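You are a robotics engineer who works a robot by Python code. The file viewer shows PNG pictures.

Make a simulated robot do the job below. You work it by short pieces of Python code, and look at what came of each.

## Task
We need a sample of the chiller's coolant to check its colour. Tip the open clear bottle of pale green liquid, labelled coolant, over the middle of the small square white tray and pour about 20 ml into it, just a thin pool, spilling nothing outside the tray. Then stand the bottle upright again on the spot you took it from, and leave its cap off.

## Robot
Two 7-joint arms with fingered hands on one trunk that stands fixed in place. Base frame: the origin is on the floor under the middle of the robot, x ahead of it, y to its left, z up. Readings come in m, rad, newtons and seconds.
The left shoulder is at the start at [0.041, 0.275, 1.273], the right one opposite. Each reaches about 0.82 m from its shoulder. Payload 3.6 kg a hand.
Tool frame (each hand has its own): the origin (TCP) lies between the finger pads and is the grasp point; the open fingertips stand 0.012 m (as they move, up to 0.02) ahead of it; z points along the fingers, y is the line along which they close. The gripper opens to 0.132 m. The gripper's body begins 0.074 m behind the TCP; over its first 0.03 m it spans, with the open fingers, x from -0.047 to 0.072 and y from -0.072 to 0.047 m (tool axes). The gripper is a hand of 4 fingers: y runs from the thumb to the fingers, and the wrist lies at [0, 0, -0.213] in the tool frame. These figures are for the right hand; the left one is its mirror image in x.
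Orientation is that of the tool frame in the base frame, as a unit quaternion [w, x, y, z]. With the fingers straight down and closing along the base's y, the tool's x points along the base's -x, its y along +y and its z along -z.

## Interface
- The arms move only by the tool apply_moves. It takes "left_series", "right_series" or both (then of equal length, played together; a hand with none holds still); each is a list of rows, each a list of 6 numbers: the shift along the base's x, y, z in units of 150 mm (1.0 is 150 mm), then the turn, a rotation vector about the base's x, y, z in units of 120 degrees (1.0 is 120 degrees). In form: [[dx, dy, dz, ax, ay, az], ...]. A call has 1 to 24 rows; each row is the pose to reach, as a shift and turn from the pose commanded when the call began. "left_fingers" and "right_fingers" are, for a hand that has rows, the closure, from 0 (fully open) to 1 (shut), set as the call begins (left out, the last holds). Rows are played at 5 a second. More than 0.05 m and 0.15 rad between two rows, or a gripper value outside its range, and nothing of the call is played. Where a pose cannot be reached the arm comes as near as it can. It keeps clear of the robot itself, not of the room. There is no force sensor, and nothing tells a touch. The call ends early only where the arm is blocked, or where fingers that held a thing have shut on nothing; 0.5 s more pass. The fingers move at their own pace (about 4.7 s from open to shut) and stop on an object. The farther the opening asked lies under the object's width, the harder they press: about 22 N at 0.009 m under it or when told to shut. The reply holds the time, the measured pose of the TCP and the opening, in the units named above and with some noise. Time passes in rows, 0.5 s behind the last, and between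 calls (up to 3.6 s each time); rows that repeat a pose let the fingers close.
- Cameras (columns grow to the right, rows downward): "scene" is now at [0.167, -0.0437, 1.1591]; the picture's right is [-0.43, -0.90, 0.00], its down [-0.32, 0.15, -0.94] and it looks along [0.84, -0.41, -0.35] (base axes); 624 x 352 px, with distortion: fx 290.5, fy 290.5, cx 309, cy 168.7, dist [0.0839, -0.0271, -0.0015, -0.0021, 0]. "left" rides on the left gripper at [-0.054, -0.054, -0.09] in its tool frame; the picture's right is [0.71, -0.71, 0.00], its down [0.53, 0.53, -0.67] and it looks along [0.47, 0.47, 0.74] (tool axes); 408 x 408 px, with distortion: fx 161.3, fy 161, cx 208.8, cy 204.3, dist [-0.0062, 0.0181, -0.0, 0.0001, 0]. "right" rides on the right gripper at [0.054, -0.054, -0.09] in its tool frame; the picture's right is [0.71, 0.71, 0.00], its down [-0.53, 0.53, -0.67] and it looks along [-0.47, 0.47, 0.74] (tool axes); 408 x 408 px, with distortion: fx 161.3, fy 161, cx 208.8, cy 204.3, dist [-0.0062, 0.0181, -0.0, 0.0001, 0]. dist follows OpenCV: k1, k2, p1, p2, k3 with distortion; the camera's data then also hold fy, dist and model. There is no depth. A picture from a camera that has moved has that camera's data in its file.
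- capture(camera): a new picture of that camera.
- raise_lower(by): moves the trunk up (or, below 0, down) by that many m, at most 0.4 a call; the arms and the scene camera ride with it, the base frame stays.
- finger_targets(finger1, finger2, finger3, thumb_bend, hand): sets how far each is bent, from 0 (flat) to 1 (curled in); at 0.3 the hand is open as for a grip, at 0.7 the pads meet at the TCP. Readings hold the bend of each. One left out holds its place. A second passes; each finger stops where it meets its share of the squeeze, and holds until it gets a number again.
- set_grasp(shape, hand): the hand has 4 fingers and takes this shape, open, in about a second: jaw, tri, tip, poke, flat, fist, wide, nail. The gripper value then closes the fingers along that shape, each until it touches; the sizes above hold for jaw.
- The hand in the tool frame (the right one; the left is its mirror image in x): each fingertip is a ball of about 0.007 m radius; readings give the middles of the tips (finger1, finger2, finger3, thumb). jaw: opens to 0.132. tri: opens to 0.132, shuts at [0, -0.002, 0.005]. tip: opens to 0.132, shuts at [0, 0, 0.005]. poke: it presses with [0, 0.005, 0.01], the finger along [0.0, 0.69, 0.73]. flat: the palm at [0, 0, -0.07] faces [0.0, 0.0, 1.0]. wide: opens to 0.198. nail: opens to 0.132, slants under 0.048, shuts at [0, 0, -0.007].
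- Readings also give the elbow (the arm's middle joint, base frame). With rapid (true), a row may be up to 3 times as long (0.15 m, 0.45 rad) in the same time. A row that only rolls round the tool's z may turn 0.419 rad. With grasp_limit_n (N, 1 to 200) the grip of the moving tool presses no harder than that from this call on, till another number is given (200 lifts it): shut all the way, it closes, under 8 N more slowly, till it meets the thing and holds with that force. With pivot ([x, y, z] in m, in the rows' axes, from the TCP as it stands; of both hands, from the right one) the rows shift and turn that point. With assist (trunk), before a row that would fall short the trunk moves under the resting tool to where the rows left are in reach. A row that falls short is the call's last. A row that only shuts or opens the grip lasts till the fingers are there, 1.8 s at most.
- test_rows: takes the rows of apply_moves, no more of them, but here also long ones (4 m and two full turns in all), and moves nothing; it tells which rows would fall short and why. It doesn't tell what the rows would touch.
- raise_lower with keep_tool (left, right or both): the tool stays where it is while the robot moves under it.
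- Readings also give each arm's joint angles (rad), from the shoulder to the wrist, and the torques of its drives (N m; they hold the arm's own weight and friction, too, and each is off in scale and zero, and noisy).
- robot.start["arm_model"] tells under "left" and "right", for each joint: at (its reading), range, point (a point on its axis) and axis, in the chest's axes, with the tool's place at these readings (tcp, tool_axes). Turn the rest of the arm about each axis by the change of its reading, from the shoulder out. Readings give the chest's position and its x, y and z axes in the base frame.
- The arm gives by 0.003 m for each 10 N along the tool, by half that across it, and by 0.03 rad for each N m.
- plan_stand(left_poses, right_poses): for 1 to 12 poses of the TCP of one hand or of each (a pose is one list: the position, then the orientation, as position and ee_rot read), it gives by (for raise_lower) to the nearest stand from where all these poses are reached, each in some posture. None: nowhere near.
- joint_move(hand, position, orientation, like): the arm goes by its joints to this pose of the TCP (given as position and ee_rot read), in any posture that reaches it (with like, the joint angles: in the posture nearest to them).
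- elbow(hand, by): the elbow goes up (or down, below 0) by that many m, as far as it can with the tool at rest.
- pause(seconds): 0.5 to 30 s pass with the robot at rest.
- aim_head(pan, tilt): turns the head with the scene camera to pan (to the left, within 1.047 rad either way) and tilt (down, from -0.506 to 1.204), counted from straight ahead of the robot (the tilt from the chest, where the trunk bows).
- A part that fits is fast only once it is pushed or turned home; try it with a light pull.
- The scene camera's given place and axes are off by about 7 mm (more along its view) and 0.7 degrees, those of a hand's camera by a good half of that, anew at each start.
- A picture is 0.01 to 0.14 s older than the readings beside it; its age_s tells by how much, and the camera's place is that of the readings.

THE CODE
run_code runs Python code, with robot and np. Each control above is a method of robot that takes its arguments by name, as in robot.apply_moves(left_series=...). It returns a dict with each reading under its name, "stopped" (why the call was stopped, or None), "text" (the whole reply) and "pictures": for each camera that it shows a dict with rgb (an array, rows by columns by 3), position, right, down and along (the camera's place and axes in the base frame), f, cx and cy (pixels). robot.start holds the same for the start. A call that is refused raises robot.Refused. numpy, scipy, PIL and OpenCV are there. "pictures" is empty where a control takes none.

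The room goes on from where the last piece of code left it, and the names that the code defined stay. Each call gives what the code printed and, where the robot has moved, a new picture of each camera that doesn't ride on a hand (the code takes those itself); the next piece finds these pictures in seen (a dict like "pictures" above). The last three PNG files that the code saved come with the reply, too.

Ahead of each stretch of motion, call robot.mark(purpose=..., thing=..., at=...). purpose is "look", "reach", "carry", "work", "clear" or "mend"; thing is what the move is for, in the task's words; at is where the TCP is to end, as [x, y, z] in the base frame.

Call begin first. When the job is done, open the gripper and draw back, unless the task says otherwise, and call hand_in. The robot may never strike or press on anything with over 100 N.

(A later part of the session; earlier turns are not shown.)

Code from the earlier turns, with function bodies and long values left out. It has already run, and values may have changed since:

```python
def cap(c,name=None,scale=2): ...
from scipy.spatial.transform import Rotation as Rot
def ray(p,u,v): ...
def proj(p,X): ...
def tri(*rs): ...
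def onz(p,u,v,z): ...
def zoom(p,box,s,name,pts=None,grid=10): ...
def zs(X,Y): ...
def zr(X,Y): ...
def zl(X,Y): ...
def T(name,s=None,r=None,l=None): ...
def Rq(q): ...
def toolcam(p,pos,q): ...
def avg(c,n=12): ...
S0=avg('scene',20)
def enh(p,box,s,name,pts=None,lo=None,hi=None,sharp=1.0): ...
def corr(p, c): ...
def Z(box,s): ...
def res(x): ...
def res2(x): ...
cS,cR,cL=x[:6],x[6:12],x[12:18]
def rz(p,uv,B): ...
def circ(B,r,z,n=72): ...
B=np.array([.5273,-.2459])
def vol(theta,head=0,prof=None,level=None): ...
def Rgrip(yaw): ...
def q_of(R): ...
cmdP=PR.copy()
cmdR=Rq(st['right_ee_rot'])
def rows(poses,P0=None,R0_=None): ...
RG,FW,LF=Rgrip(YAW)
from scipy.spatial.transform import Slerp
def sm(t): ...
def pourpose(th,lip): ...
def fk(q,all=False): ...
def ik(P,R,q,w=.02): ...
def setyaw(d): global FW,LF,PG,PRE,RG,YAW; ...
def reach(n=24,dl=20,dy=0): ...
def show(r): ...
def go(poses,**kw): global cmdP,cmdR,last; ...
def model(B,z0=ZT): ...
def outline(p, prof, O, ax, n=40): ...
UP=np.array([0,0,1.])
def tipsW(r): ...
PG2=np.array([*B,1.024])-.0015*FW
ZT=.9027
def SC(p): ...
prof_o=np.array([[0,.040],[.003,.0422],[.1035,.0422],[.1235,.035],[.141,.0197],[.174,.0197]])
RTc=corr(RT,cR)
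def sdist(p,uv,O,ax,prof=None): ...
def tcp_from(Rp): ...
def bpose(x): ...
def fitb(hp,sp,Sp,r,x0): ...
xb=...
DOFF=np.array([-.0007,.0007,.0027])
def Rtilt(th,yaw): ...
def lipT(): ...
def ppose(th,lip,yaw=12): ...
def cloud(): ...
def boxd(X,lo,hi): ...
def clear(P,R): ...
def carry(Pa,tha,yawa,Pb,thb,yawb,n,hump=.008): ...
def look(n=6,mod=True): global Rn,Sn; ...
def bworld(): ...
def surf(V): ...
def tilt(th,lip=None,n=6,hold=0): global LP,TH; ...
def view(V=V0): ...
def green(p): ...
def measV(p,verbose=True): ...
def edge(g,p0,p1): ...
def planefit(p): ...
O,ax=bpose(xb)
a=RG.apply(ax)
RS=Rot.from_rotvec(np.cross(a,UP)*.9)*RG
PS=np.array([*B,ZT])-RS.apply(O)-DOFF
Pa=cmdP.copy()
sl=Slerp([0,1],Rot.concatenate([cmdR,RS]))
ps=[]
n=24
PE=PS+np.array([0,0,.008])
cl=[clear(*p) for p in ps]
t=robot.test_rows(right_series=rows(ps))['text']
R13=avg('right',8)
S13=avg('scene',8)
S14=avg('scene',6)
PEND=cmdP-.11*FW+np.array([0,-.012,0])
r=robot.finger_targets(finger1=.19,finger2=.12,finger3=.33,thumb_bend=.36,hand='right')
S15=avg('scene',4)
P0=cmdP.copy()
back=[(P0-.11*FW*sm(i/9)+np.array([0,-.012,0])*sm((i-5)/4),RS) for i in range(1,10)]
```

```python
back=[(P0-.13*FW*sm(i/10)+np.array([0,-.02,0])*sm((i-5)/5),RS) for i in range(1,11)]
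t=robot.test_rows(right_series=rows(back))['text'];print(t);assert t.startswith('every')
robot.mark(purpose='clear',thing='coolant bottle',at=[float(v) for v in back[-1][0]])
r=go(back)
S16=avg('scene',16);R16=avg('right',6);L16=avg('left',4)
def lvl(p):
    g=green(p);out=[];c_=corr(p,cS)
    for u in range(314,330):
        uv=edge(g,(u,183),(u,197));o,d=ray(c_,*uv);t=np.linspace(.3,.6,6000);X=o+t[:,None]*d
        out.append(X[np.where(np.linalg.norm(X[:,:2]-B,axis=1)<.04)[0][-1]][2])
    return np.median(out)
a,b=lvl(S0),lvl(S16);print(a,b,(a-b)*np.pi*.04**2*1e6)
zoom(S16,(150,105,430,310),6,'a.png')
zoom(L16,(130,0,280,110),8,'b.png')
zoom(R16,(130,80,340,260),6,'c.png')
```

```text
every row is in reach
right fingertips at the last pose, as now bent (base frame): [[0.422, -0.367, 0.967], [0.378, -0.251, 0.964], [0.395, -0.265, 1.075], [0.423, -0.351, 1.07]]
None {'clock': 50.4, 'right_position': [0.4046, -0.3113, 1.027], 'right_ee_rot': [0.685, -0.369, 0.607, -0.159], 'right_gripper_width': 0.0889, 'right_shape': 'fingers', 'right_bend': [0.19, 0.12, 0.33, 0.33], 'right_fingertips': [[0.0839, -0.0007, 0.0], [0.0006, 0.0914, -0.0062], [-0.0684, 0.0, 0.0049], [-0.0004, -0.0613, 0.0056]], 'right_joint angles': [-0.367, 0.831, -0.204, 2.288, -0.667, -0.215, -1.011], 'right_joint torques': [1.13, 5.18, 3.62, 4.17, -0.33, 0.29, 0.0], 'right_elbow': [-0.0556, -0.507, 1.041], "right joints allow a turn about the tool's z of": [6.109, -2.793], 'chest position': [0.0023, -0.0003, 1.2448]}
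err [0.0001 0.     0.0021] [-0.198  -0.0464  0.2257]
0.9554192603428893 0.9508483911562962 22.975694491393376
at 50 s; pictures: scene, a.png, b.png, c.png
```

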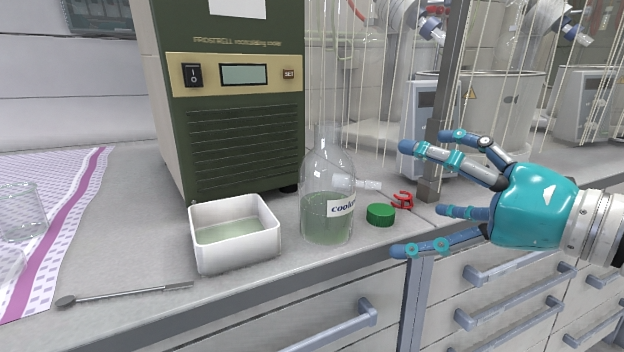

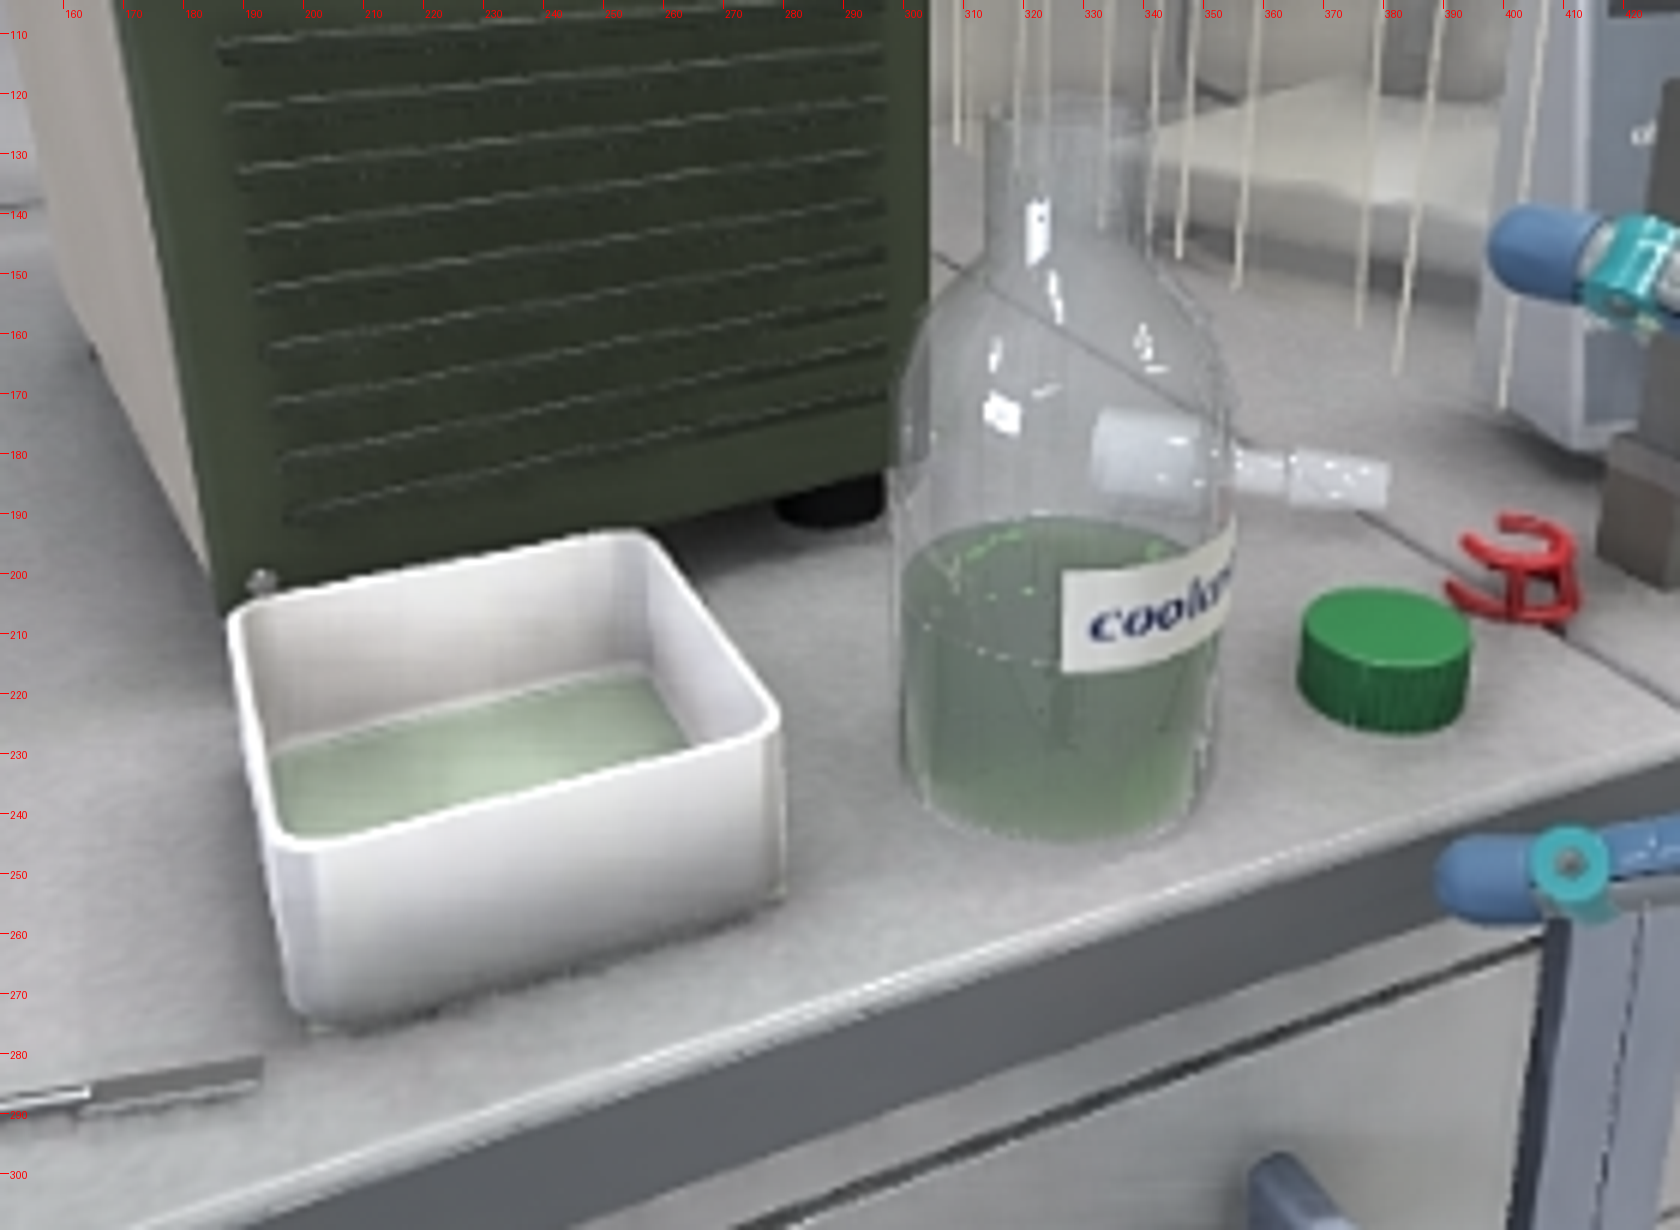

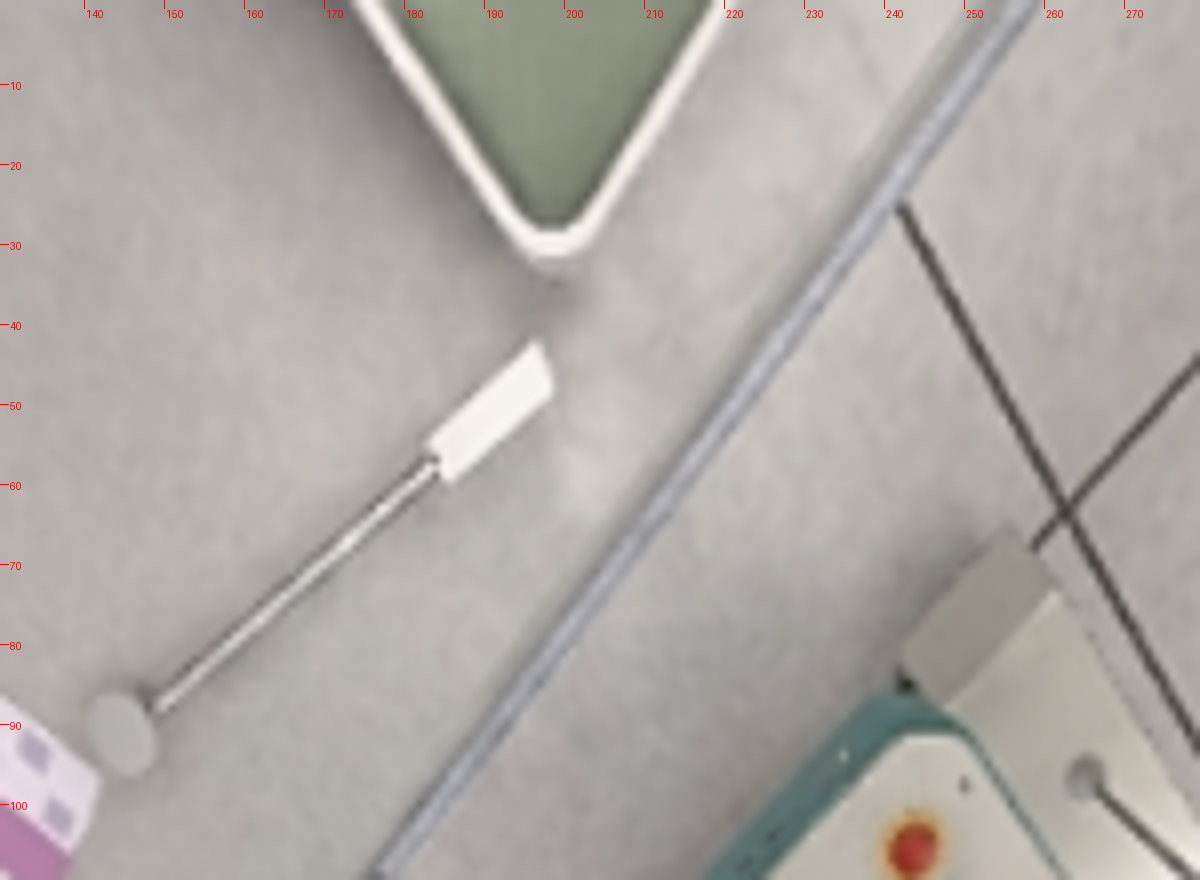

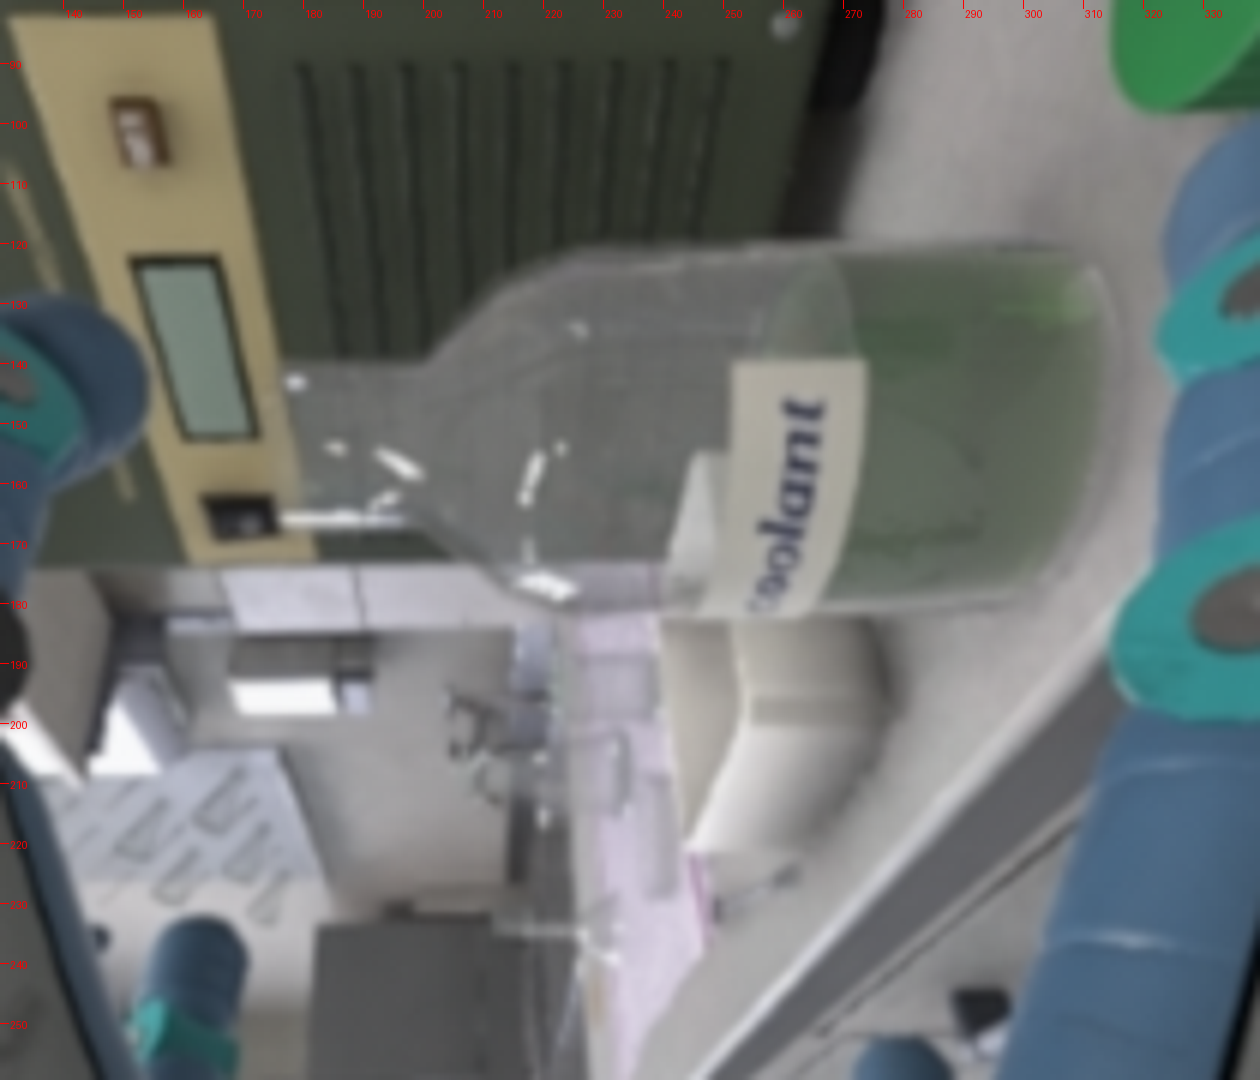

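Request:
hand_in()

```text
Handed in.
```

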